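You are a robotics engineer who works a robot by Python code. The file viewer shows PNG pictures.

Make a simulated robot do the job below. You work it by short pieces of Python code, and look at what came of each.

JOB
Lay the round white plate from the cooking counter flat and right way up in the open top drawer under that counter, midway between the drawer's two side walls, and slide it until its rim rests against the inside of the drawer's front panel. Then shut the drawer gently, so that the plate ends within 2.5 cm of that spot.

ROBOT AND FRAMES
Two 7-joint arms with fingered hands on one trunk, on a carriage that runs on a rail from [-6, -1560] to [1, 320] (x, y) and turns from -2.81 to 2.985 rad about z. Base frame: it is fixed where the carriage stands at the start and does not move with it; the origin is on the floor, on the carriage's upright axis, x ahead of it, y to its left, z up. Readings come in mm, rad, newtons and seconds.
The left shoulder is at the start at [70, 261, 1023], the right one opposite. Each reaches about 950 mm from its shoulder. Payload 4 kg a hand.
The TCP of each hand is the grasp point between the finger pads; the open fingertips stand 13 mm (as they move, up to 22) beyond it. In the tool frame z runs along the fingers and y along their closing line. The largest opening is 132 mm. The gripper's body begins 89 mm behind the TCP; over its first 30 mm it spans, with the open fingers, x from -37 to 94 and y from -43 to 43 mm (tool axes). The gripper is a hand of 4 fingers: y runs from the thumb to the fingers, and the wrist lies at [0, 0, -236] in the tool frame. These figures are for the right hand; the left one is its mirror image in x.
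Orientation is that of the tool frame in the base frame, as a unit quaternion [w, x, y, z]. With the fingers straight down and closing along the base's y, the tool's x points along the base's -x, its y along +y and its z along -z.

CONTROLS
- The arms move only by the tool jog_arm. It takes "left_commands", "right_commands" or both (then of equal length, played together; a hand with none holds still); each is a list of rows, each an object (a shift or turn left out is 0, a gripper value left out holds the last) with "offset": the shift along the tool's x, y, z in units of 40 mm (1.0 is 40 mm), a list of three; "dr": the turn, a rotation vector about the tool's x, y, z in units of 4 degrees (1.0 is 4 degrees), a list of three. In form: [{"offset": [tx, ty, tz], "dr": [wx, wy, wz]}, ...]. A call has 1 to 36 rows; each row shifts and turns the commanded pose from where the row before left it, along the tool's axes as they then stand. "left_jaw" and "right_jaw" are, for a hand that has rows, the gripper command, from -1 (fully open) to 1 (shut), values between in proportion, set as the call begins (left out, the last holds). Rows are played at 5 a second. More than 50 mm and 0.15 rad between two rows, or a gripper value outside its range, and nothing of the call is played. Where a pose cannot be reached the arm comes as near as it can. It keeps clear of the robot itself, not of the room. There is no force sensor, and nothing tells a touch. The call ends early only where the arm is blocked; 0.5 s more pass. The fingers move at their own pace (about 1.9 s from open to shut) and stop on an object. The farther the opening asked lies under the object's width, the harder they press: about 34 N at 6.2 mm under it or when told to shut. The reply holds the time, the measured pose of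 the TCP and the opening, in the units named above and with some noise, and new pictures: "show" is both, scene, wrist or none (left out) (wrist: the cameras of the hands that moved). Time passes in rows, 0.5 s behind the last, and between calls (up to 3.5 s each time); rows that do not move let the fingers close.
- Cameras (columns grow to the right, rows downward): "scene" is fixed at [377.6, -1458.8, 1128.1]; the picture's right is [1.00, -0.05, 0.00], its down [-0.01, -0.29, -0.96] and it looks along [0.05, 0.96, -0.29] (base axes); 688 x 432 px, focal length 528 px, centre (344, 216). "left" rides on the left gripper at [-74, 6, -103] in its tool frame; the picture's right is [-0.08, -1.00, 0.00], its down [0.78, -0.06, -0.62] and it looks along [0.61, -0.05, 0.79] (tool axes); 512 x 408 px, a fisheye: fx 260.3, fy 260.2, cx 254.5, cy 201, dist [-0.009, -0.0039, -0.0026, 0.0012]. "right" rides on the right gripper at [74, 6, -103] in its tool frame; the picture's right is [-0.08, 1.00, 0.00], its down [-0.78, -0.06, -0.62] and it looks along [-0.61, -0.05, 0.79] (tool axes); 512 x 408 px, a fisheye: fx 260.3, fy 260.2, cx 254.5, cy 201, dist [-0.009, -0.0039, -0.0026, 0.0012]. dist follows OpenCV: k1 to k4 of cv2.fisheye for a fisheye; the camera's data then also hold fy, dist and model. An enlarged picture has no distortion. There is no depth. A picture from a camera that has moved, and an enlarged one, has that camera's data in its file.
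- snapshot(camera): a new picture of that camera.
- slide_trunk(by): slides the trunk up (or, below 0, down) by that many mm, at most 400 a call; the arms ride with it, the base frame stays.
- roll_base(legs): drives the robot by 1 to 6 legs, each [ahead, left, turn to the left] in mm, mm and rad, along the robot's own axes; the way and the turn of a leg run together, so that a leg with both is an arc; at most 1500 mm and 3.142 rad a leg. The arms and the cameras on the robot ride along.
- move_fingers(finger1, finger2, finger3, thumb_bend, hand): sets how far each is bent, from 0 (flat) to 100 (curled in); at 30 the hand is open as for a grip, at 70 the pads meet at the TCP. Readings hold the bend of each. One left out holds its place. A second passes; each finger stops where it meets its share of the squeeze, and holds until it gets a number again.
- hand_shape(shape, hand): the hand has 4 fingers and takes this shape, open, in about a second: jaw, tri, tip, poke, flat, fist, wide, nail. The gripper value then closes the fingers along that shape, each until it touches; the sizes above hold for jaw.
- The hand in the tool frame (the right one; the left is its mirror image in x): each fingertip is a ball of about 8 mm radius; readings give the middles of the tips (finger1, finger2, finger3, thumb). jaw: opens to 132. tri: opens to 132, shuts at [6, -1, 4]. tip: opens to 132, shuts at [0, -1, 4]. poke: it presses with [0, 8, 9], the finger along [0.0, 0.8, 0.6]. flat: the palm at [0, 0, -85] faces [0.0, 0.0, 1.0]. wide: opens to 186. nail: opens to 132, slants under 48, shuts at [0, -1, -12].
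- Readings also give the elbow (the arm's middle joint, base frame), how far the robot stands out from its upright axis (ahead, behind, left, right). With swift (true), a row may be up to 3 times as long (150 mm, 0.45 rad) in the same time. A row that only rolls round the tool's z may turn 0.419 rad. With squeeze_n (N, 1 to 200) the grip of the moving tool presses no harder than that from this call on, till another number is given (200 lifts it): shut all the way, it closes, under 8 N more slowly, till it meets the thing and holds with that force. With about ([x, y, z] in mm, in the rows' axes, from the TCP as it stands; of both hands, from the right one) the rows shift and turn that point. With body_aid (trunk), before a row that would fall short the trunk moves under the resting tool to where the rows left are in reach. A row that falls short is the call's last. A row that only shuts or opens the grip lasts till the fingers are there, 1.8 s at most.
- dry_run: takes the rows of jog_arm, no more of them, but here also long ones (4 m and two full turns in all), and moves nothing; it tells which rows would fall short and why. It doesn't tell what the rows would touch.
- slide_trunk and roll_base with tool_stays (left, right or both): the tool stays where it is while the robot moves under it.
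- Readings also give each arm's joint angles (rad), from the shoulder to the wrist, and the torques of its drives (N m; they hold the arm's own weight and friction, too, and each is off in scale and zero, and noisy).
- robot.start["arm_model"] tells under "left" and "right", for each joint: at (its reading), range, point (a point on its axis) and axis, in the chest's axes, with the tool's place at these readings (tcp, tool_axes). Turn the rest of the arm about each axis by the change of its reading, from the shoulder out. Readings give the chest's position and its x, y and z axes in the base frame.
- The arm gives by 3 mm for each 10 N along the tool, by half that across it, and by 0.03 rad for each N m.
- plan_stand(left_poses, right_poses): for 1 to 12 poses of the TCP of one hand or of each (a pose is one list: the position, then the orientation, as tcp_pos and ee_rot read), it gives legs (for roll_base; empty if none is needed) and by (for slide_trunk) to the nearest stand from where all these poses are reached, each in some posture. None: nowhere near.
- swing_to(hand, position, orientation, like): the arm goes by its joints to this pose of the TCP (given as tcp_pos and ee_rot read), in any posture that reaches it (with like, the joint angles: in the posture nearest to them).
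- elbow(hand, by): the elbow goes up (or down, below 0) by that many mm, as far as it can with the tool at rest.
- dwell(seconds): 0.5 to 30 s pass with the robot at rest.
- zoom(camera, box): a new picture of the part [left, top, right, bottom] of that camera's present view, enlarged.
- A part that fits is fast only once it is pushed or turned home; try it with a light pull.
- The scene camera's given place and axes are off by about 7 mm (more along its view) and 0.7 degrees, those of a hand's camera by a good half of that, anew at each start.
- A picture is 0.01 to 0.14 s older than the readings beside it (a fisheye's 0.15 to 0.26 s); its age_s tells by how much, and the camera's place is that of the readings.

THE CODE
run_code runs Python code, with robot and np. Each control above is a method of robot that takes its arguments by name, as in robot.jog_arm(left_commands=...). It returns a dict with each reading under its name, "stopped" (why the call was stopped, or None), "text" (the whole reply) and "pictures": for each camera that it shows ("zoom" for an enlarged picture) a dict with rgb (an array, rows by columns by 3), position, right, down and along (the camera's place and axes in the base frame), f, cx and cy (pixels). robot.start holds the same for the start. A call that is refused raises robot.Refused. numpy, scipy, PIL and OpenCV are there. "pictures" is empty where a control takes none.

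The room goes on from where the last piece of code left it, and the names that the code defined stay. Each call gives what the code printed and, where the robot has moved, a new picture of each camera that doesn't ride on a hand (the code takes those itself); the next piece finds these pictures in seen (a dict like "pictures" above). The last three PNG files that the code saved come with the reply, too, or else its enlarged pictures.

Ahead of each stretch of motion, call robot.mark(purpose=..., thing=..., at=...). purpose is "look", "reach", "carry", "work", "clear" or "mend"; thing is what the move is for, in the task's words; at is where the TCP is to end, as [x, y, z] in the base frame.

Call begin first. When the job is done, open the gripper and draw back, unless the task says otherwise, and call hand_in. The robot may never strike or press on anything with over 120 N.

Request:
begin()

```text
The code runs in /workdir/runs/start0.
t: 0.0
left_tcp_pos: [556.6, -52.8, 1143.2]
left_ee_rot: [0.0, 0.0, 1.0, 0.0]
left_grip_width: 131.8
left_shape: jaw
left_bend: [30.0, 30.0, 30.0, 30.0]
left_fingertips: [[-23.7, 74.2, 4.9], [-0.2, 74.3, 5.2], [22.7, 74.1, 5.3], [0.0, -76.1, 4.2]]
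left_joint angles: [2.169, -0.14, -1.595, 0.545, -1.145, 2.011, -0.796]
left_joint torques: [20.36, 4.76, 3.8, -2.68, 0.76, 0.07, -0.07]
left_elbow: [372.7, 177.9, 1230.0]
right_tcp_pos: [312.9, -483.1, 1051.5]
right_ee_rot: [0.0, -0.001, 1.0, -0.001]
right_grip_width: 132.0
right_shape: jaw
right_bend: [30.0, 30.0, 30.0, 30.0]
right_fingertips: [[23.9, 73.7, 4.6], [-0.6, 74.3, 5.0], [-22.5, 74.4, 4.4], [-0.6, -74.9, 4.0]]
right_joint angles: [0.417, 2.489, -0.403, 1.916, -0.74, 1.47, 1.482]
right_joint torques: [3.82, 9.96, 5.71, -6.42, 0.93, 0.23, 0.22]
right_elbow: [-23.4, -498.5, 1298.0]
trunk travel left (down, up): [-500.0, 440.0]
robot x, y, heading: [-2.8, 3.3, 0.004]
stands out: [657.0, 218.0, 530.0, 1770.0]
chest position: [-0.3, -0.8, 1023.1]
chest axes: [[1.0, 0.0, 0.0], [0.0, 1.0, 0.0], [0.0, 0.0, 1.0]]
at 0 s; pictures: scene
```

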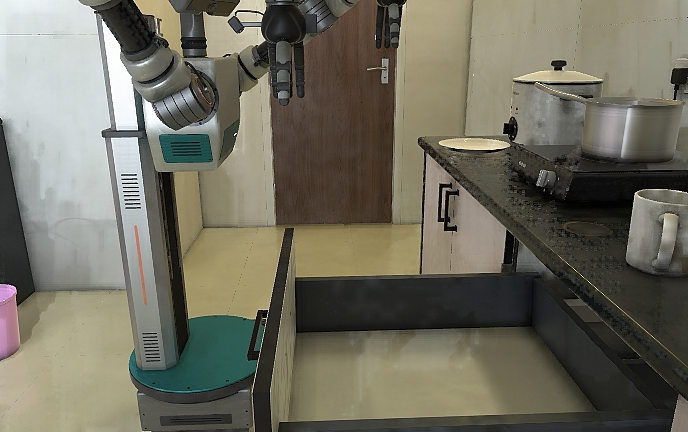

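```python
from PIL import Image
import json
print(robot.start.keys())
print(robot.start['arm_model'])
P={}
for c in ['scene','left','right']:
    r=robot.snapshot(camera=c)
    p=r['pictures'][c]
    P[c]=p
    print(c,{k:v for k,v in p.items() if k!='rgb'})
    Image.fromarray(p['rgb']).resize((p['rgb'].shape[1]*2,p['rgb'].shape[0]*2),Image.LANCZOS).save(f'{c}0.png')
```

```text
dict_keys(['stopped', 'text', 't', 'left_tcp_pos', 'left_ee_rot', 'left_grip_width', 'left_shape', 'left_bend', 'left_fingertips', 'left_joint angles', 'left_joint torques', 'left_elbow', 'right_tcp_pos', 'right_ee_rot', 'right_grip_width', 'right_shape', 'right_bend', 'right_fingertips', 'right_joint angles', 'right_joint torques', 'right_elbow', 'trunk travel left (down, up)', 'robot x, y, heading', 'stands out', 'chest position', 'chest axes', 'pictures', 'arm_model'])
{'left': {'at': [2.16927, -0.1405, -1.5961, 0.54507, -1.14406, 2.00992, -0.79587], 'range': [[-1.15192, 2.96706], [-0.40143, 2.56563], [-2.56563, 2.56563], [0.03491, 2.51327], [-2.86234, 2.86234], [-2.00713, 2.00713], [-3.00197, 3.00197]], 'point': [[70.0, 187.9, 0.0], [70.0, 261.0, 0.0], [161.4, 245.4, 62.4], [371.6, 177.8, 204.7], [456.0, 135.1, 261.4], [556.1, -53.3, 357.0], [556.1, -53.3, 302.0]], 'axis': [[0.0, -1.0, 0.0], [-0.5634, 0.0, 0.8262], [-0.818, 0.14, -0.5578], [0.5661, 0.025, -0.8239], [-0.647, 0.6329, -0.4253], [0.6993, 0.7148, -0.0001], [-0.0001, 0.0002, 1.0]], 'slides': [False, False, False, False, False, False, False], 'tcp': [556.1, -53.4, 120.6], 'tool_axes': [[-1.0, -0.0005, -0.0001], [-0.0005, 1.0, -0.0002], [0.0001, -0.0002, -1.0]]}, 'right': {'at': [0.41766, 2.48797, -0.40387, 1.9162, -0.73932, 1.47027, 1.48196], 'range': [[-1.15192, 2.96706], [-0.40143, 2.56563], [-2.56563, 2.56563], [0.03491, 2.51327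], [-2.86234, 2.86234], [-2.00713, 2.00713], [-3.00197, 3.00197]], 'point': [[70.0, -188.0, 0.0], [70.0, -261.1, 0.0], [34.0, -329.0, 81.1], [-20.6, -497.4, 275.2], [84.6, -527.9, 287.6], [313.0, -483.1, 265.1], [313.0, -483.1, 210.1]], 'axis': [[0.0, -1.0, 0.0], [-0.914, 0.0, -0.4056], [-0.322, -0.6081, 0.7257], [0.1324, 0.73, 0.6705], [0.9911, -0.0877, -0.1003], [0.0881, 0.9961, 0.0001], [0.0001, 0.0001, -1.0]], 'slides': [False, False, False, False, False, False, False], 'tcp': [313.0, -483.1, 28.8], 'tool_axes': [[-1.0, -0.0006, -0.0001], [-0.0006, 1.0, 0.0001], [0.0001, 0.0001, -1.0]]}}
scene {'position': array([  377.6, -1458.8,  1128.1]), 'right': array([ 0.9987, -0.0515,  0.    ]), 'down': array([-0.0149, -0.2881, -0.9575]), 'along': array([ 0.0493,  0.9562, -0.2885]), 'f': 528.0, 'cx': 344.0, 'cy': 216.0, 'age_s': 0.021}
left {'position': array([ 629.6,  -47.6, 1246.3]), 'right': array([ 7.680e-02, -9.971e-01,  7.000e-04]), 'down': array([-0.7851, -0.06  ,  0.6165]), 'along': array([-0.6146, -0.0479, -0.7874]), 'f': 260.3, 'cx': 254.5, 'cy': 201.0, 'fy': 260.2, 'dist': array([-0.009 , -0.0039, -0.0026,  0.0012]), 'model': 'fisheye', 'age_s': 0.244}
right {'position': array([ 239.5, -477. , 1154.4]), 'right': array([ 7.770e-02,  9.969e-01, -9.000e-04]), 'down': array([ 0.7853, -0.0606,  0.6162]), 'along': array([ 0.6142, -0.0486, -0.7877]), 'f': 260.3, 'cx': 254.5, 'cy': 201.0, 'fy': 260.2, 'dist': array([-0.009 , -0.0039, -0.0026,  0.0012]), 'model': 'fisheye', 'age_s': 0.202}
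at 0 s; pictures: scene0.png, left0.png, right0.png
```

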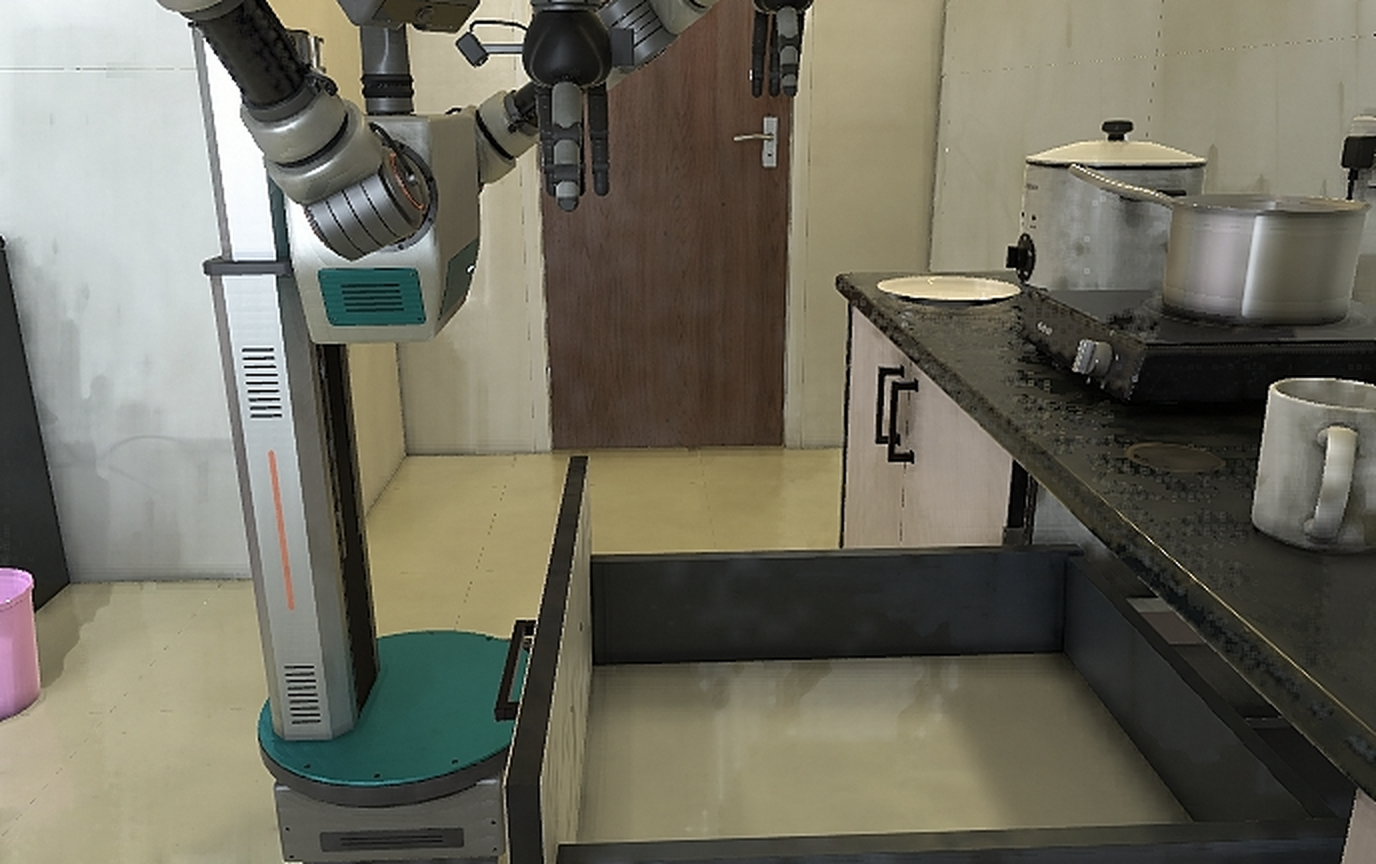

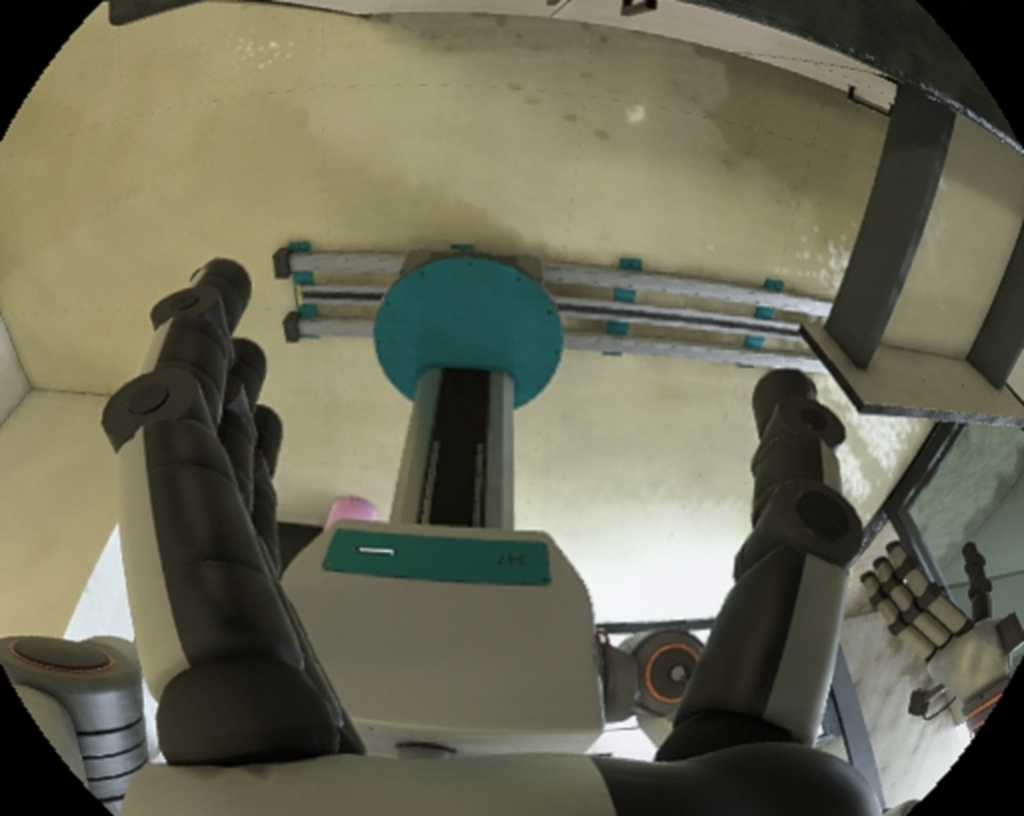

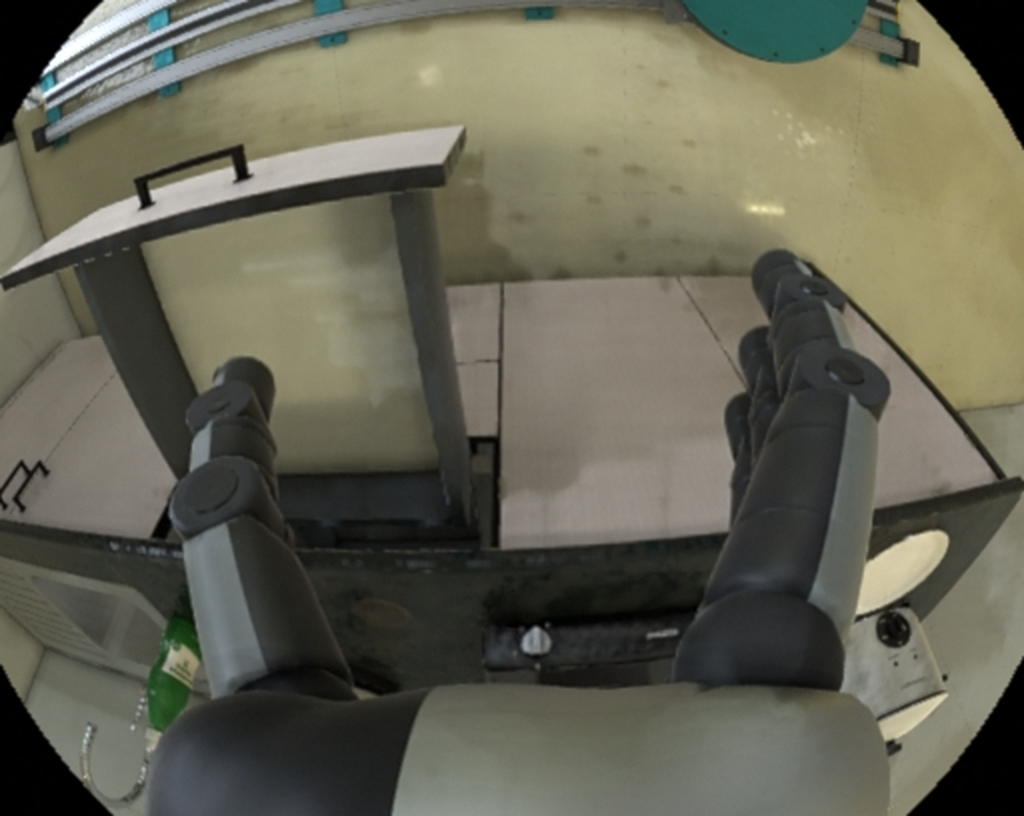

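```python
import cv2
def ray(p,u,v):
    if p.get('model')=='fisheye':
        K=np.array([[p['f'],0,p['cx']],[0,p['fy'],p['cy']],[0,0,1.]])
        xd=(u-p['cx'])/p['f']; yd=(v-p['cy'])/p['fy']
        rd=np.hypot(xd,yd); th=rd; k=p['dist']
        for i in range(20):
            th=rd/(1+k[0]*th**2+k[1]*th**4+k[2]*th**6+k[3]*th**8)
        s=np.sin(th)/max(rd,1e-9)
        d=np.array(p['right'])*xd*s+np.array(p['down'])*yd*s+np.array(p['along'])*np.cos(th)
    else:
        d=np.array(p['right'])*(u-p['cx'])/p['f']+np.array(p['down'])*(v-p['cy'])/p.get('fy',p['f'])+np.array(p['along'])
    return np.array(p['position'],float),d/np.linalg.norm(d)
def proj(p,X):
    d=np.array(X,float)-p['position']
    x,y,z=d@p['right'],d@p['down'],d@p['along']
    if p.get('model')=='fisheye':
        r=np.hypot(x,y); th=np.arctan2(r,z);k=p['dist']
        rd=th*(1+k[0]*th**2+k[1]*th**4+k[2]*th**6+k[3]*th**8)
        return np.array([p['cx']+p['f']*rd*x/r,p['cy']+p['fy']*rd*y/r])
    return np.array([p['cx']+p['f']*x/z,p['cy']+p.get('fy',p['f'])*y/z])
def hit(p,u,v,val,ax=2):
    o,d=ray(p,u,v); return o+d*(val-o[ax])/d[ax]
def tri(*obs):
    A=np.zeros((3,3));b=np.zeros(3);R=[]
    for p,u,v in obs:
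        o,d=ray(p,u,v);M=np.eye(3)-np.outer(d,d);A+=M;b+=M@o;R.append((o,M))
    X=np.linalg.solve(A,b)
    return X,[round(float(np.linalg.norm(M@(X-o))),1) for o,M in R]
def zm(cam,box,name):
    z=robot.zoom(camera=cam,box=box)['pictures']['zoom']
    Image.fromarray(z['rgb']).save(name+'.png')
    print(name,z['rgb'].shape,{k:v for k,v in z.items() if k!='rgb'})
    return z
Z1=zm('scene',[410,110,530,185],'z1')
Z2=zm('right',[400,225,512,335],'z2')
Z3=zm('right',[0,40,260,300],'z3')
```

```text
z1 (432, 688, 3) {'position': array([  377.6, -1458.8,  1128.1]), 'right': array([ 0.9987, -0.0515,  0.    ]), 'down': array([-0.0149, -0.2881, -0.9575]), 'along': array([ 0.0493,  0.9562, -0.2885]), 'f': 3027.0, 'cx': -378.4, 'cy': 608.7, 'age_s': 0.021}
z2 (512, 512, 3) {'position': array([ 239.5, -477. , 1154.4]), 'right': array([ 7.770e-02,  9.969e-01, -9.000e-04]), 'down': array([ 0.7853, -0.0606,  0.6162]), 'along': array([ 0.6142, -0.0486, -0.7877]), 'f': 250.9, 'cx': -26.3, 'cy': -26.3, 'age_s': 0.202}
z3 (512, 512, 3) {'position': array([ 239.5, -477. , 1154.4]), 'right': array([ 7.770e-02,  9.969e-01, -9.000e-04]), 'down': array([ 0.7853, -0.0606,  0.6162]), 'along': array([ 0.6142, -0.0486, -0.7877]), 'f': 182.6, 'cx': 391.5, 'cy': 391.5, 'age_s': 0.202}
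at 0 s; pictures: z1.png, z2.png, z3.png
```

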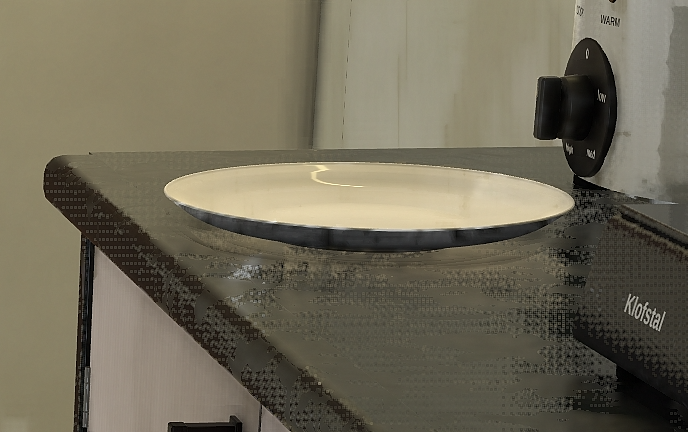

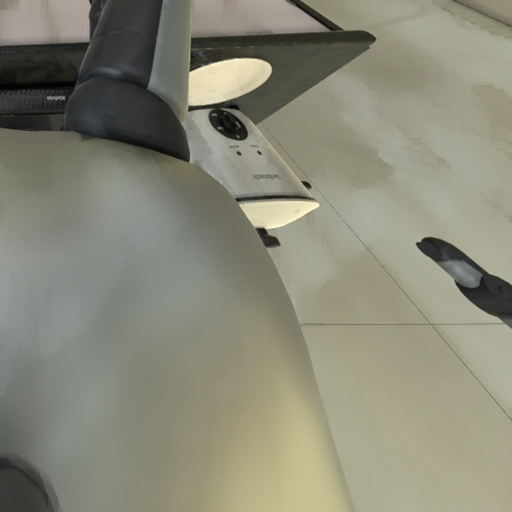

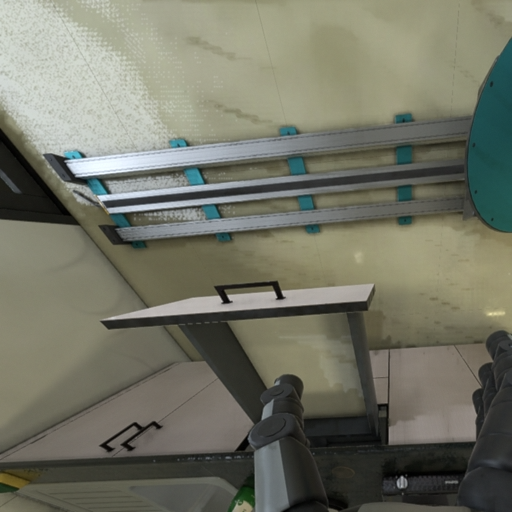

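```python
def crop(p,box,s,name,grid=10):
    from PIL import ImageDraw
    im=Image.fromarray(p['rgb']).crop(box).resize((int((box[2]-box[0])*s),int((box[3]-box[1])*s)),Image.BICUBIC)
    d=ImageDraw.Draw(im)
    for u in range((box[0]//grid+1)*grid,box[2],grid):
        x=(u-box[0]+.5)*s; d.line([(x,0),(x,6)],fill='red'); 
        if u%(2*grid)==0:d.text((x-8,8),str(u),fill='red')
    for v in range((box[1]//grid+1)*grid,box[3],grid):
        y=(v-box[1]+.5)*s; d.line([(0,y),(6,y)],fill='red'); 
        if v%(2*grid)==0:d.text((8,y-5),str(v),fill='red')
    im.save(name+'.png')
Za=zm('scene',[230,210,590,432],'za')
Zb=zm('right',[150,50,270,170],'zb')
Zc=zm('left',[380,20,512,230],'zc')
```

```text
za (432, 688, 3) {'position': array([  377.6, -1458.8,  1128.1]), 'right': array([ 0.9987, -0.0515,  0.    ]), 'down': array([-0.0149, -0.2881, -0.9575]), 'along': array([ 0.0493,  0.9562, -0.2885]), 'f': 1009.0, 'cx': 217.9, 'cy': 19.2, 'age_s': 0.021}
zb (512, 512, 3) {'position': array([ 239.5, -477. , 1154.4]), 'right': array([ 7.770e-02,  9.969e-01, -9.000e-04]), 'down': array([ 0.7853, -0.0606,  0.6162]), 'along': array([ 0.6142, -0.0486, -0.7877]), 'f': 872.7, 'cx': 439.4, 'cy': 616.4, 'age_s': 0.202}
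zc (512, 512, 3) {'position': array([ 629.6,  -47.6, 1246.3]), 'right': array([ 7.680e-02, -9.971e-01,  7.000e-04]), 'down': array([-0.7851, -0.06  ,  0.6165]), 'along': array([-0.6146, -0.0479, -0.7874]), 'f': 220.4, 'cx': 39.2, 'cy': 472.4, 'age_s': 0.244}
at 0 s; pictures: za.png, zb.png, zc.png
```

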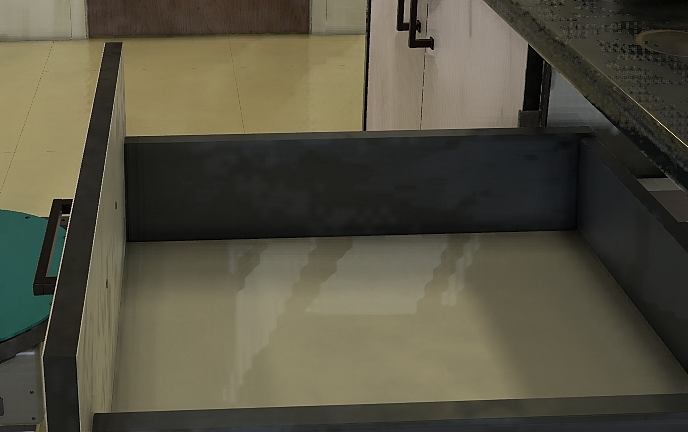

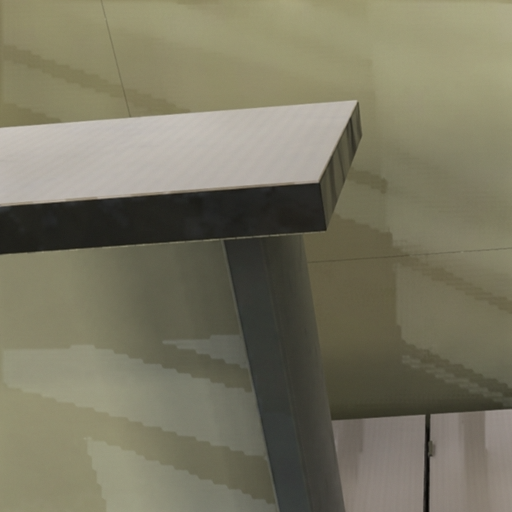

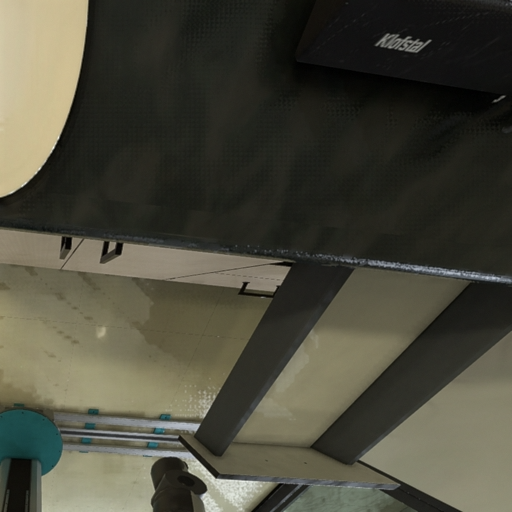

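```python
print(tri((Za,105,43),(Zb,320,182),(Zc,218,474)))
print(tri((Za,122,43),(Zb,327,230),(Zc,219,481)))
print(tri((Za,45,356),(Z3,102,321),(Zc,400,485)))
print(tri((Za,76,357),(Z3,108,329),(Zc,393,489)))
Zd=zm('left',[60,0,450,30],'zd')
Ze=zm('right',[0,60,160,200],'ze')
```

```text
(array([ 313.81255375, -522.97533541,  816.84463704]), [6.5, 8.8, 7.7])
(array([ 321.08037454, -521.37251847,  826.40157294]), [12.0, 3.0, 10.4])
(array([  312.27807019, -1016.05452298,   813.54633395]), [3.9, 10.2, 9.8])
(array([  317.82715045, -1009.14298957,   815.48695331]), [10.4, 2.9, 8.1])
zd (512, 512, 3) {'position': array([ 629.6,  -47.6, 1246.3]), 'right': array([ 7.680e-02, -9.971e-01,  7.000e-04]), 'down': array([-0.7851, -0.06  ,  0.6165]), 'along': array([-0.6146, -0.0479, -0.7874]), 'f': 188.9, 'cx': 254.5, 'cy': 404.8, 'age_s': 0.244}
ze (512, 512, 3) {'position': array([ 239.5, -477. , 1154.4]), 'right': array([ 7.770e-02,  9.969e-01, -9.000e-04]), 'down': array([ 0.7853, -0.0606,  0.6162]), 'along': array([ 0.6142, -0.0486, -0.7877]), 'f': 239.2, 'cx': 512.8, 'cy': 512.8, 'age_s': 0.202}
at 0 s; pictures: zd.png, ze.png
```

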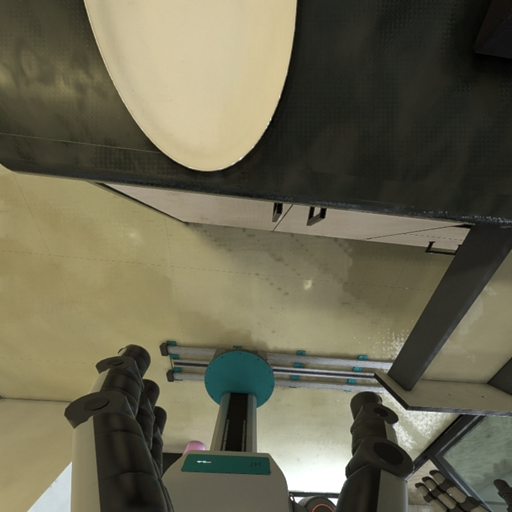

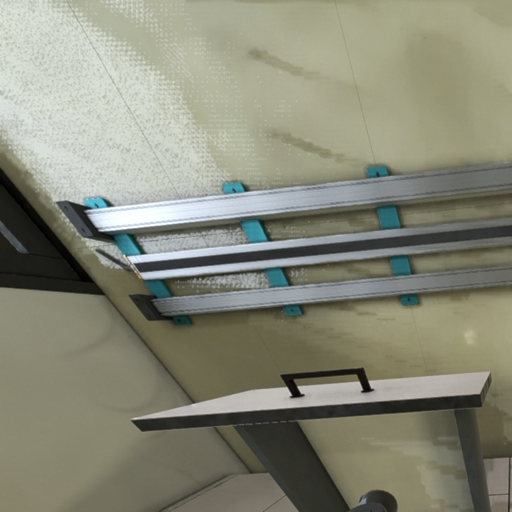

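```python
from scipy.optimize import least_squares
from scipy.spatial.transform import Rotation as Rot
Zf=zm('scene',[260,50,320,110],'zf')
Zg=zm('scene',[360,0,420,60],'zg')
Zh=zm('right',[425,255,485,315],'zh')
```

```text
zf (432, 688, 3) {'position': array([  377.6, -1458.8,  1128.1]), 'right': array([ 0.9987, -0.0515,  0.    ]), 'down': array([-0.0149, -0.2881, -0.9575]), 'along': array([ 0.0493,  0.9562, -0.2885]), 'f': 3801.3, 'cx': 732.8, 'cy': 1195.2, 'age_s': 0.021}
zg (432, 688, 3) {'position': array([  377.6, -1458.8,  1128.1]), 'right': array([ 0.9987, -0.0515,  0.    ]), 'down': array([-0.0149, -0.2881, -0.9575]), 'along': array([ 0.0493,  0.9562, -0.2885]), 'f': 3801.3, 'cx': 12.8, 'cy': 1555.2, 'age_s': 0.021}
zh (512, 512, 3) {'position': array([ 239.5, -477. , 1154.4]), 'right': array([ 7.770e-02,  9.969e-01, -9.000e-04]), 'down': array([ 0.7853, -0.0606,  0.6162]), 'along': array([ 0.6142, -0.0486, -0.7877]), 'f': 832.5, 'cx': -656.2, 'cy': -137.3, 'age_s': 0.202}
at 0 s; pictures: zf.png, zg.png, zh.png
```

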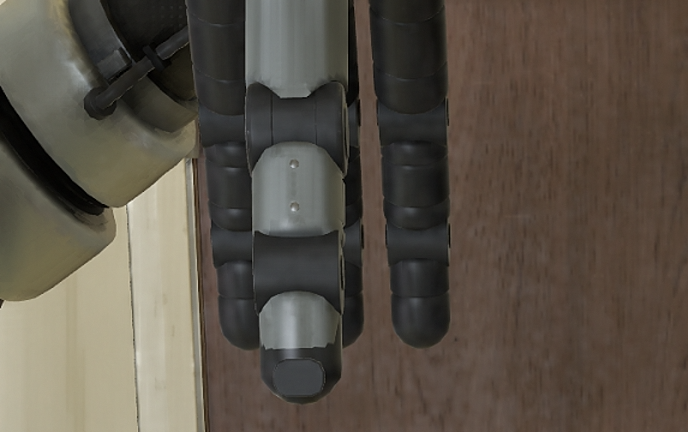

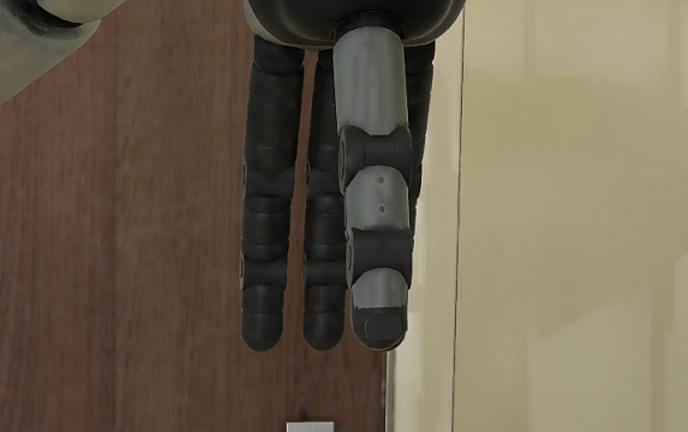

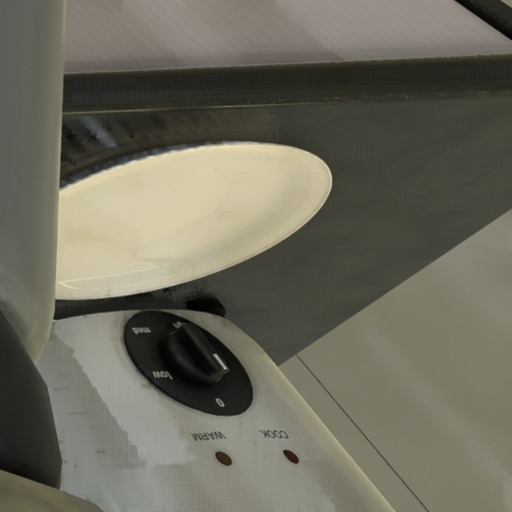

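```python
def contour(z,seed,thr=150):
    g=z['rgb'].astype(int)
    m=((g[...,0]>thr)).astype(np.uint8)
    n,l=cv2.connectedComponents(m)
    mm=(l==l[seed[1],seed[0]]).astype(np.uint8)
    c=max(cv2.findContours(mm,cv2.RETR_EXTERNAL,cv2.CHAIN_APPROX_NONE)[0],key=len)[:,0,:]
    return c
c1=contour(Z1,(370,200),140); cd=contour(Zd,(200,80),140); ch=contour(Zh,(200,220),170)
cd=cd[cd[:,1]>3]; ch=ch[ch[:,0]>70]
ims=[]
for z,c in [(Z1,c1),(Zd,cd),(Zh,ch)]:
    im=z['rgb'].copy(); im[c[:,1],c[:,0]]=[255,0,0]; ims.append(np.pad(im,((0,512-im.shape[0]),(0,0),(0,0))))
Image.fromarray(np.hstack(ims)).save('cont.png')
def adj(p,e):
    q=dict(p); R=Rot.from_rotvec(e[3:6]).as_matrix()
    q['position']=np.array(p['position'])+e[:3]
    for k in ['right','down','along']: q[k]=R@np.array(p[k])
    return q
known=[(Zf,(421,318),(335.9,-409,1046.5)),(Zf,(250,320),(289.9,-409,1046.5)),(Zf,(301,365),(312.9,-559,1047.5)),
(Zg,(261,331),(533.6,21.2,1138.2)),(Zg,(323,331),(556.6,21.2,1138.2)),(Zg,(379,324),(556.6,-128.8,1139.2))]
for z,uv,X in known: print(uv,proj(z,X))
feats=[[('s',Za,105,43),('r',Zb,320,182),('l',Zc,218,474)],
[('s',Za,122,43),('r',Zb,327,230),('l',Zc,219,481)],
[('s',Za,45,356),('r',Ze,131,421),('l',Zc,400,485)],
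[('s',Za,76,357),('r',Ze,141,431),('l',Zc,393,489)]]
def res(x):
    E={'s':x[0:6],'r':x[6:12],'l':x[12:18]}
    r=[x[0:3]/5,x[3:6]/0.009,x[6:9]/3,x[9:12]/0.006,x[12:15]/3,x[15:18]/0.006]
    for z,uv,X in known: r.append((proj(adj(z,E['s']),X)-uv)/4)
    cx,cy,cz,R=x[18:22]
    for k,z,c in [('s',Z1,c1),('l',Zd,cd),('r',Zh,ch)]:
        q=adj(z,E[k]); cc=c[::len(c)//25]
        r.append([ (np.hypot(*(hit(q,u,v,cz)[:2]-[cx,cy]))-R)/(3 if k!='l' else 1.5) for u,v in cc])
    for i,f in enumerate(feats):
        X=x[22+3*i:25+3*i]
        for k,z,u,v in f: r.append((proj(adj(z,E[k]),X)-[u,v])/1.5)
    return np.concatenate([np.ravel(a) for a in r])
x0=np.r_[np.zeros(18),800,0,915,100,[313,-522,816,330,-522,816,313,-1016,816,330,-1016,816]]
s=least_squares(res,x0,x_scale=np.r_[[5]*3,[.01]*3,[5]*3,[.01]*3,[5]*3,[.01]*3,[5]*16])
np.set_printoptions(precision=3,suppress=True,linewidth=150)
print(s.x[:18].reshape(3,6),s.x[18:22],s.x[22:].reshape(-1,3),s.cost)
print(s.fun)
```

```text
(421, 318) [377.95490969 365.85793547]
(250, 320) [206.46820606 366.56624736]
(301, 365) [253.75581314 413.33803055]
(261, 331) [225.83298138 381.62177116]
(323, 331) [287.10628289 381.64148484]
(379, 324) [340.9575702  375.35619155]
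[[-5.319 -1.665 -2.012 -0.01   0.009  0.005]
 [-3.616 -0.411  2.194  0.006  0.001  0.007]
 [-0.529  0.129 -2.385  0.001 -0.001 -0.003]] [811.384  26.566 869.636  99.518] [[  303.29   -523.773   810.188]
 [  318.825  -523.359   812.517]
 [  303.336 -1019.613   811.023]
 [  316.357 -1016.166   807.88 ]] 48.984320047584205
[-1.064 -0.333 -0.402 -1.105  0.996  0.597 -1.205 -0.137  0.731  1.049  0.175  1.231 -0.176  0.043 -0.795  0.101 -0.184 -0.581 -0.147  0.209 -0.232
  0.235 -0.273  0.267  0.119 -0.138 -0.012 -0.27  -0.124 -0.383  0.52   0.138 -0.579 -0.029  0.024  0.214 -0.069  0.38   0.612 -0.032 -0.772  1.051
  0.067 -0.906  0.561 -0.508 -0.152 -0.23  -0.041  0.066  0.351  0.008 -0.31   0.433 -0.054  0.2    0.26   0.01   0.138  0.032 -0.243  0.07  -0.196
 -0.156 -0.031 -0.099  0.013 -0.314  0.059  0.194  0.424 -0.081 -0.219 -0.037 -0.057  0.058  0.142  0.085 -0.186 -0.059 -0.228  0.182 -0.376 -0.078
  0.304  0.318  0.359  0.034 -0.181 -0.152  0.09  -0.073  0.461  0.433  0.442  0.295 -0.995 -0.771  0.065  0.256 -0.084 -0.219 -0.149  0.034 -0.042
 -0.213 -0.235  0.458  0.636 -0.098  0.3   -1.556  3.239 -0.277 -1.204 -0.15  -0.381  0.399 -4.214  1.436  0.301 -1.422  0.448 -3.086  3.041 -1.406
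 -0.241  1.57  -0.66   3.276 -2.65 ]
at 0 s; pictures: cont.png
```

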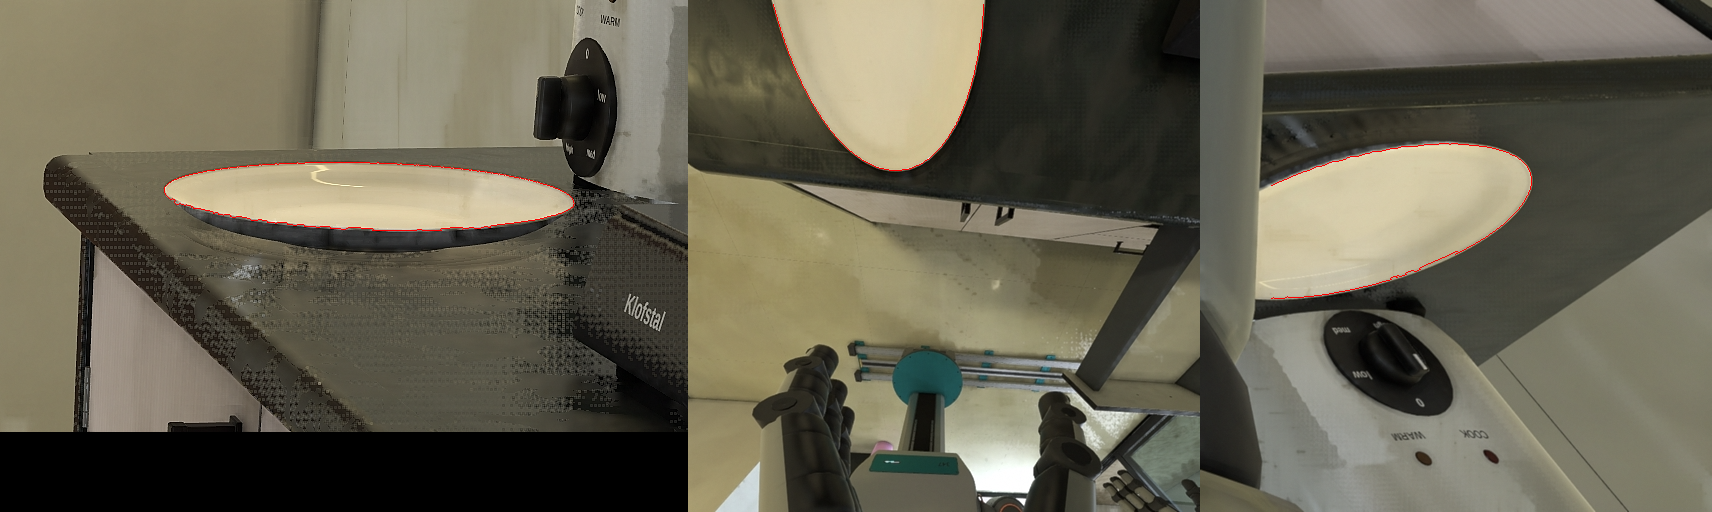

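```python
Zi=zm('left',[395,150,470,225],'zi')
Zj=zm('right',[200,190,280,290],'zj')
Zk=zm('right',[0,65,135,150],'zk')
```

```text
zi (512, 512, 3) {'position': array([ 629.6,  -47.6, 1246.3]), 'right': array([ 0.077, -0.997,  0.001]), 'down': array([-0.785, -0.06 ,  0.617]), 'along': array([-0.615, -0.048, -0.787]), 'f': 973.3, 'cx': -586.0, 'cy': 325.7, 'age_s': 0.244}
zj (512, 512, 3) {'position': array([ 239.5, -477. , 1154.4]), 'right': array([ 0.078,  0.997, -0.001]), 'down': array([ 0.785, -0.061,  0.616]), 'along': array([ 0.614, -0.049, -0.788]), 'f': 1263.8, 'cx': 330.9, 'cy': 54.1, 'age_s': 0.202}
zk (512, 512, 3) {'position': array([ 239.5, -477. , 1154.4]), 'right': array([ 0.078,  0.997, -0.001]), 'down': array([ 0.785, -0.061,  0.616]), 'along': array([ 0.614, -0.049, -0.788]), 'f': 265.4, 'cx': 568.9, 'cy': 568.9, 'age_s': 0.202}
at 0 s; pictures: zi.png, zj.png, zk.png
```

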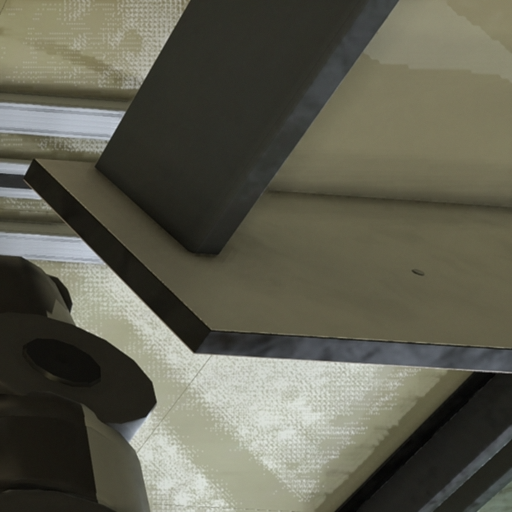

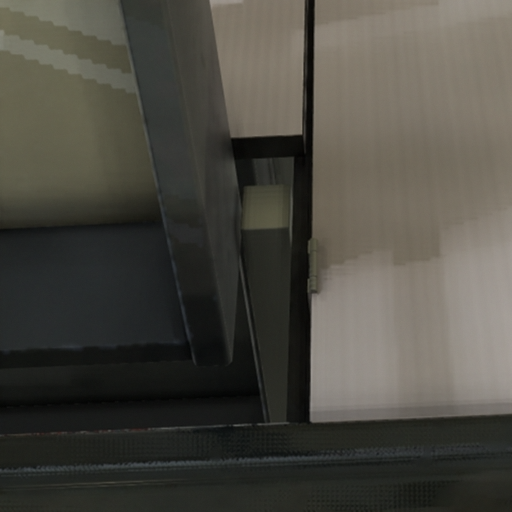

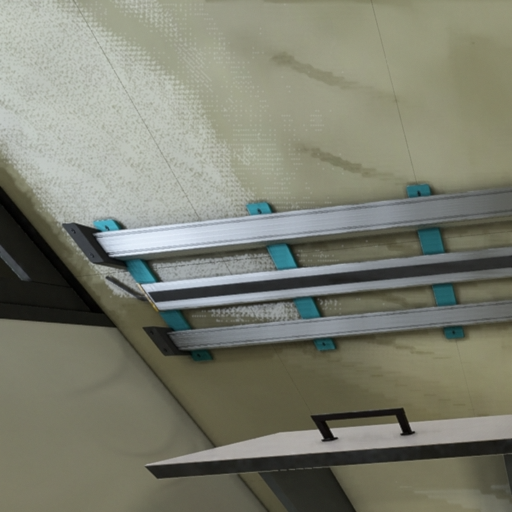

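```python
feats=[[('s',Za,105.5,42.5),('r',Zb,320,182),('l',Zi,195,352)],   # front top outer, +y end
[('s',Za,122,42.5),('r',Zb,327,230),('l',Zi,211,331)],  # inner
[('s',Za,44,356),('r',Zk,145,466),('l',Zc,393,489)],
[('s',Za,76,357),('r',Zk,157,478),('l',Zc,400,485)],
[('r',Zb,358,100),('l',Zi,24,177)],  # front bottom outer
[('s',Za,125,137),('l',Zi,196,252)], # side wall top outer at front
[('s',Za,125,143),('l',Zi,217,254)], # side wall top inner at front
[('s',Za,592,126),('r',Zj,231,363)], # side wall top outer back end
]
x0=np.r_[s.x[:22],[303,-522,810,320,-522,810,303,-1016,810,320,-1016,810,303,-522,600,320,-560,740,320,-575,740,750,-560,740]]
s=least_squares(res,x0,x_scale=np.r_[[5]*3,[.01]*3,[5]*3,[.01]*3,[5]*3,[.01]*3,[5]*(len(x0)-18)])
print(s.x[:18].reshape(3,6),s.x[18:22],s.x[22:].reshape(-1,3),s.cost)
print(s.fun[-40:])
E={'s':s.x[0:6],'r':s.x[6:12],'l':s.x[12:18]}
za=adj(Za,E['s']); z1=adj(Z1,E['s']); zd=adj(Zd,E['l']); zj=adj(Zj,E['r']); zi=adj(Zi,E['l']); zh=adj(Zh,E['r']); zc=adj(Zc,E['l']); sc=adj(P['scene'],E['s'])
```

```text
[[-5.296 -1.287 -2.577 -0.009  0.009  0.005]
 [-3.965 -0.167  2.379  0.004 -0.001  0.008]
 [-0.332 -0.2   -1.389  0.001  0.001 -0.004]] [811.02   26.162 869.808  99.645] [[  303.345  -524.151   811.753]
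 [  319.536  -524.007   812.037]
 [  301.654 -1017.928   810.201]
 [  317.746 -1019.421   810.018]
 [  304.086  -524.779   609.359]
 [  321.417  -567.735   730.381]
 [  321.396  -581.514   730.633]
 [  775.915  -566.94    727.908]] 10.357739574575005
[ 0.123  0.077 -0.107  0.125 -0.214  0.185  0.229 -0.394 -0.11  -0.149 -0.062 -0.207  0.177 -0.025 -0.01  -0.591  0.284 -0.084 -0.103 -0.039  0.065
 -0.112  0.26  -0.452 -0.082  0.089 -0.129  0.075  0.298  0.134 -0.042  0.207 -0.124 -0.055  0.018 -0.087 -0.348  0.437  0.033  0.298]
at 0 s; pictures: none, as the robot has not moved
```

```python
print('far wall floor front',hit(za,127,242,-582,1),'back',hit(za,578,230,-582,1))
print('far wall top inner back',hit(za,581,137,-582,1))
print('near wall top inner',hit(za,94,413,730),hit(za,687,394,730))
print('floor line at front from left cam',hit(zi,268,191,320,0),hit(zi,511,207,320,0))
print('near wall from left',hit(zc,312,448,320,0),hit(zc,352,464,320,0),hit(zc,360,459,320,0))
print('handle',tri((za,53,200),(adj(Zk,E['r']),403,408)),tri((za,34,285),(adj(Zk,E['r']),311,415)))
for zc_ in [845,850,855]:
    print(zc_,'counter edge scene',hit(z1,72,165,zc_),hit(z1,200,290,zc_),hit(z1,350,425,zc_), 'outer sil',hit(z1,44,190,zc_-15))
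    print('   left',hit(zd,10,170,zc_),hit(zd,200,192,zc_),hit(zd,500,224,zc_))
    print('   right',hit(zj,10,468,zc_),hit(zj,500,452,zc_),hit(zh,100,110,zc_),hit(zh,450,92,zc_))
    print('   back edge',hit(z1,92,153,zc_),hit(z1,560,147,zc_))
    print('   hob corner', hit(zc,296,60,zc_), hit(zc,505,95,zc_))
print('cooker knob',tri((z1,540,108),(zh,215,365)))
Zl=zm('scene',[430,130,480,160],'zl')
Zm=zm('scene',[470,125,530,162],'zm')
Zn=zm('left',[150,0,330,10],'zn')
```

```text
far wall floor front [ 319.723 -582.     625.586] back [ 766.988 -582.     623.287]
far wall top inner back [ 759.939 -582.     724.052]
near wall top inner [ 319.221 -961.842  730.   ] [ 672.071 -965.072  730.   ]
floor line at front from left cam [ 320.    -683.744  636.951] [ 320.    -867.676  636.873]
near wall from left [ 320.    -944.376  642.865] [ 320.    -981.678  726.156] [  320.    -1046.279   693.872]
handle (array([ 268.909, -704.813,  736.654]), [1.2, 1.2]) (array([ 268.918, -834.103,  737.5  ]), [0.3, 0.3])
845 counter edge scene [712.644 283.333 845.   ] [702.86  -85.039 845.   ] [ 700.355 -347.255  845.   ] outer sil [697.447 287.237 830.   ]
   left [697.537 291.065 845.   ] [695.901  35.062 845.   ] [ 695.853 -421.294  845.   ]
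   right [ 690.209 -643.333  845.   ] [ 694.089 -437.675  845.   ] [708.228 -37.168 845.   ] [705.181 167.948 845.   ]
   back edge [732.848 326.652 845.   ] [1013.539  321.032  845.   ]
   hob corner [ 822.153 -274.385  845.   ] [ 820.326 -493.541  845.   ]
850 counter edge scene [706.578 252.258 850.   ] [ 696.968 -109.548  850.   ] [ 694.508 -367.09   850.   ] outer sil [691.946 257.674 835.   ]
   left [696.683 286.828 850.   ] [695.068  34.026 850.   ] [ 695.02  -416.624  850.   ]
   right [ 682.917 -640.668  850.   ] [ 686.735 -438.309  850.   ] [700.647 -44.225 850.   ] [697.65  157.603 850.   ]
   back edge [726.422 294.805 850.   ] [1002.11   289.286  850.   ]
   hob corner [ 819.741 -271.552  850.   ] [ 817.938 -487.968  850.   ]
855 counter edge scene [700.512 221.184 855.   ] [ 691.076 -134.057  855.   ] [ 688.661 -386.925  855.   ] outer sil [686.445 228.111 840.   ]
   left [695.83  282.591 855.   ] [694.235  32.99  855.   ] [ 694.188 -411.955  855.   ]
   right [ 675.625 -638.004  855.   ] [ 679.381 -438.942  855.   ] [693.067 -51.281 855.   ] [690.118 147.257 855.   ]
   back edge [719.996 262.959 855.   ] [990.681 257.539 855.   ]
   hob corner [ 817.329 -268.719  855.   ] [ 815.549 -482.395  855.   ]
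cooker knob (array([922.612,  97.385, 906.577]), [6.2, 6.2])
zl (432, 688, 3) {'position': array([  377.6, -1458.8,  1128.1]), 'right': array([ 0.999, -0.051,  0.   ]), 'down': array([-0.015, -0.288, -0.958]), 'along': array([ 0.049,  0.956, -0.288]), 'f': 7264.8, 'cx': -1183.4, 'cy': 1193.0, 'age_s': 0.021}
zm (432, 688, 3) {'position': array([  377.6, -1458.8,  1128.1]), 'right': array([ 0.999, -0.051,  0.   ]), 'down': array([-0.015, -0.288, -0.958]), 'along': array([ 0.049,  0.956, -0.288]), 'f': 6054.0, 'cx': -1444.8, 'cy': 1047.3, 'age_s': 0.021}
zn (512, 512, 3) {'position': array([ 629.6,  -47.6, 1246.3]), 'right': array([ 0.077, -0.997,  0.001]), 'down': array([-0.785, -0.06 ,  0.617]), 'along': array([-0.615, -0.048, -0.787]), 'f': 542.5, 'cx': 302.2, 'cy': 794.0, 'age_s': 0.244}
at 0 s; pictures: zl.png, zm.png, zn.png
```

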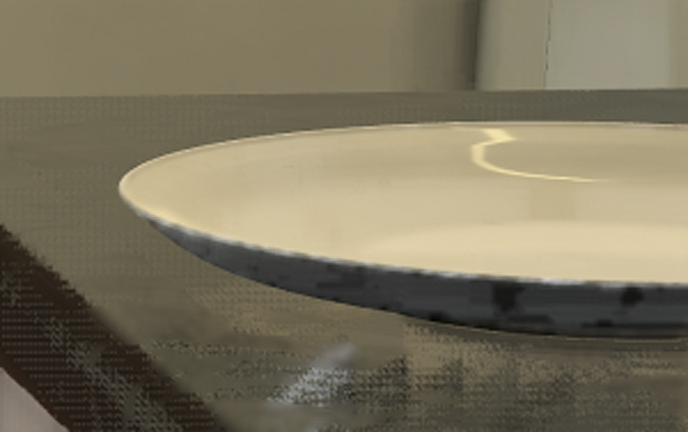

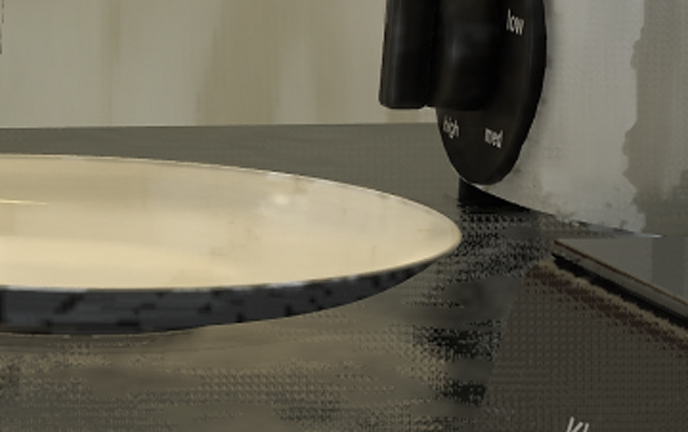

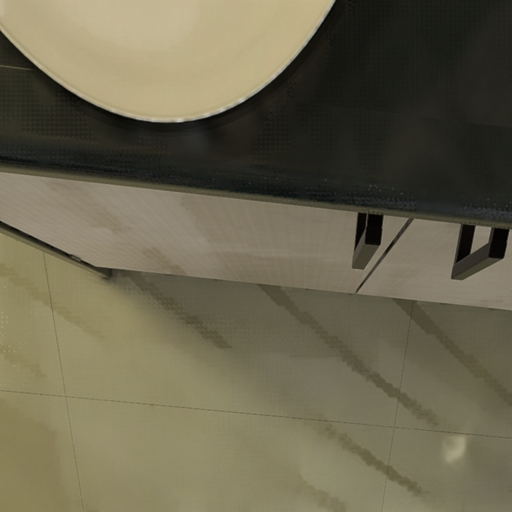

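```python
zl=adj(Zl,E['s']); zm_=adj(Zm,E['s'])
C=s.x[18:20]
sil=[(zl,122,195),(zl,150,222),(zl,175,243),(zl,200,259),(zl,250,281),(zl,300,296),(zl,360,309),(zl,430,320),(zl,480,330),(zl,560,337),(zl,640,337),(zm_,455,250),(zm_,420,274),(zm_,380,293),(zm_,300,314),(zm_,200,328),(zm_,100,333)]
for z in np.arange(846,871,2):
    rs=[np.hypot(*(hit(p,u,v,z)[:2]-C)) for p,u,v in sil]
    print(z,round(min(rs),1),int(np.argmin(rs)))
for z in [852,855,858]:
    print('well',z,[np.hypot(*(hit(zl,u,v,z)[:2]-C)).round(1) for u,v in [(368,250),(420,233),(520,223),(640,220)]])
# finger joints of right hand, in tool frame
def Rq(q): return Rot.from_quat([q[1],q[2],q[3],q[0]]).as_matrix()
camR=dict(P['right']); camR.update(position=np.array([74,6,-103.]),right=np.array([-0.0777,0.9969,0]),down=np.array([-0.7853,-0.0606,-0.6162]),along=np.array([-0.6142,-0.0486,0.7877]))
for n,(u,v),x in [('f tip',(777,274),23),('f dip',(815,287),32),('f pip',(845,372),33),('f base',(760,650),23),('t tip',(244,386),0),('t dip',(213,404),11),('t pip',(208,490),12)]:
    print(n,hit(camR,u/2,v/2,x,0))
Zo=zm('left',[420,260,512,370],'zo')
Zp=zm('scene',[400,130,520,280],'zp')
```

```text
846 31.1 10
848 41.0 16
850 51.2 16
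852 61.0 7
854 70.4 7
856 77.5 14
858 83.9 4
860 87.4 3
862 90.3 2
864 93.1 1
866 95.0 1
868 98.4 1
870 99.4 0
well 852 [np.float64(56.1), np.float64(64.5), np.float64(71.1), np.float64(78.2)]
well 855 [np.float64(49.0), np.float64(51.1), np.float64(54.0), np.float64(60.4)]
well 858 [np.float64(47.5), np.float64(40.9), np.float64(37.5), np.float64(42.8)]
f tip [23.    69.345  7.849]
f dip [ 32.     64.491 -17.647]
f pip [ 33.     53.086 -48.143]
f base [ 23.     28.667 -82.893]
t tip [  0.    -76.264   6.962]
t dip [ 11.    -70.409 -15.889]
t pip [ 12.    -56.577 -45.064]
zo (512, 512, 3) {'position': array([ 629.6,  -47.6, 1246.3]), 'right': array([ 0.077, -0.997,  0.001]), 'down': array([-0.785, -0.06 ,  0.617]), 'along': array([-0.615, -0.048, -0.787]), 'f': 273.2, 'cx': -74.2, 'cy': -74.2, 'age_s': 0.244}
zp (432, 688, 3) {'position': array([  377.6, -1458.8,  1128.1]), 'right': array([ 0.999, -0.051,  0.   ]), 'down': array([-0.015, -0.288, -0.958]), 'along': array([ 0.049,  0.956, -0.288]), 'f': 1520.5, 'cx': 9.9, 'cy': 247.7, 'age_s': 0.021}
at 0 s; pictures: zo.png, zp.png
```

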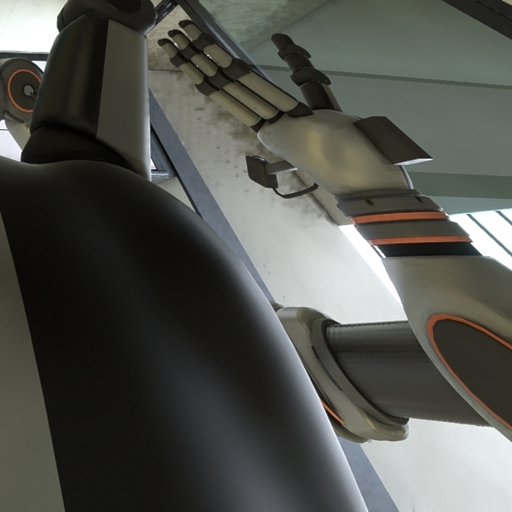

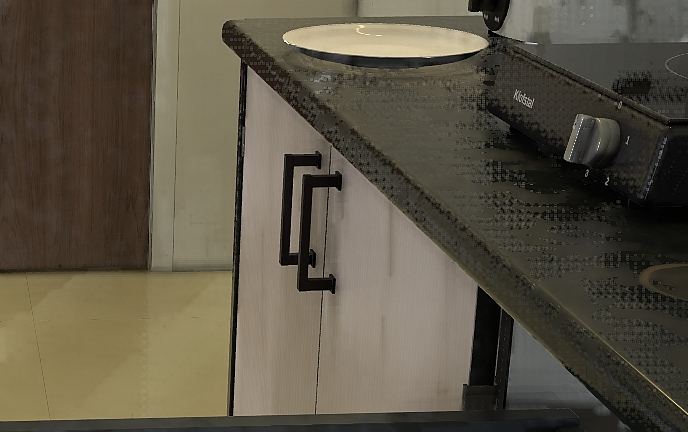

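```python
from scipy.spatial.transform import Slerp
from scipy.interpolate import CubicSpline, PchipInterpolator
def Rh(head,pitch,roll=0):
    a,t=np.radians(head),np.radians(pitch)
    z=np.array([np.cos(t)*np.cos(a),np.cos(t)*np.sin(a),-np.sin(t)]); y=np.array([np.sin(t)*np.cos(a),np.sin(t)*np.sin(a),np.cos(t)])
    return np.c_[np.cross(y,z),y,z]@Rot.from_rotvec([0,0,np.radians(roll)]).as_matrix()
def qR(R):
    q=Rot.from_matrix(R).as_quat(); return [q[3],q[0],q[1],q[2]]
def pose(r,h='left'): return np.array(r[h+'_tcp_pos'],float),Rq(r[h+'_ee_rot'])
def rows(poses):
    out=[]
    for (p0,R0),(p1,R1) in zip(poses[:-1],poses[1:]):
        out.append({'offset':[float(v) for v in R0.T@(p1-p0)/40],'dr':[float(v) for v in Rot.from_matrix(R0.T@R1).as_rotvec()/np.radians(4)]})
    return out
def ease(n,a=0.25,b=0.25):
    t=(np.arange(n)+.5)/n; v=np.minimum(1,np.minimum(t/max(a,1e-6),(1-t)/max(b,1e-6)))
    return np.r_[0,np.cumsum(v)/v.sum()]
def path(wps,n,ts=None,a=0.25,b=0.25):
    ps=np.array([w[0] for w in wps],float); Rs=Rot.from_matrix(np.array([w[1] for w in wps]))
    if ts is None:
        d=np.maximum(np.linalg.norm(np.diff(ps,axis=0),axis=1),(Rs[:-1].inv()*Rs[1:]).magnitude()*300); ts=np.r_[0,np.cumsum(d)/d.sum()]
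    ts=np.array(ts,float); ts[-1]=1
    f=PchipInterpolator(ts,ps); sl=Slerp(ts,Rs)
    return [(f(u),sl(u).as_matrix()) for u in np.clip(ease(n,a,b),0,1)]
def chk(rw): return max(np.linalg.norm(r['offset']) for r in rw)*40,max(np.linalg.norm(r['dr']) for r in rw)*np.radians(4)
def tips(r,h='left'):
    p,R=pose(r,h); return np.array(r[h+'_fingertips'])@R.T+p
def hpr(R):
    z=R[:,2]; h=np.degrees(np.arctan2(z[1],z[0])); t=np.degrees(np.arcsin(-z[2]))
    return np.array([h,t,np.degrees(Rot.from_matrix(Rh(h,t).T@R).as_rotvec()[2])])
def rep(r,h='left'):
    p,R=pose(r,h)
    print('t',r['t'],'stopped',r['stopped'],'| tcp',p,'hpr',hpr(R).round(1),'grip',r[h+'_grip_width'],'bend',r[h+'_bend'])
    print(' q',r[h+'_joint angles'],'tau',r[h+'_joint torques'],'elbow',r[h+'_elbow'],'chest',r['chest position'])
    print(' tips',tips(r,h).round(1).tolist())
last=robot.start
R60=Rh(0,60); FT=np.array([0,74.2,5.])
p_h=np.array([786,26,885.])-R60@FT
print(p_h)
w=[pose(last),(p_h+[-35,-8,75],Rh(8,63)),(p_h,R60)]
rw=rows(path(w,22)); print(chk(rw))
print(robot.dry_run(left_commands=rw)['text'])
```

```text
[719.241  26.    852.23 ]
(np.float64(25.179166918693028), np.float64(0.10702613775089052))
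every row is in reach
left fingertips at the last pose, as now bent (base frame): [[785.0, 2.0, 885.0], [785.0, 25.0, 885.0], [785.0, 48.0, 885.0], [655.0, 25.0, 811.0]]
at 0 s; pictures: scene
```

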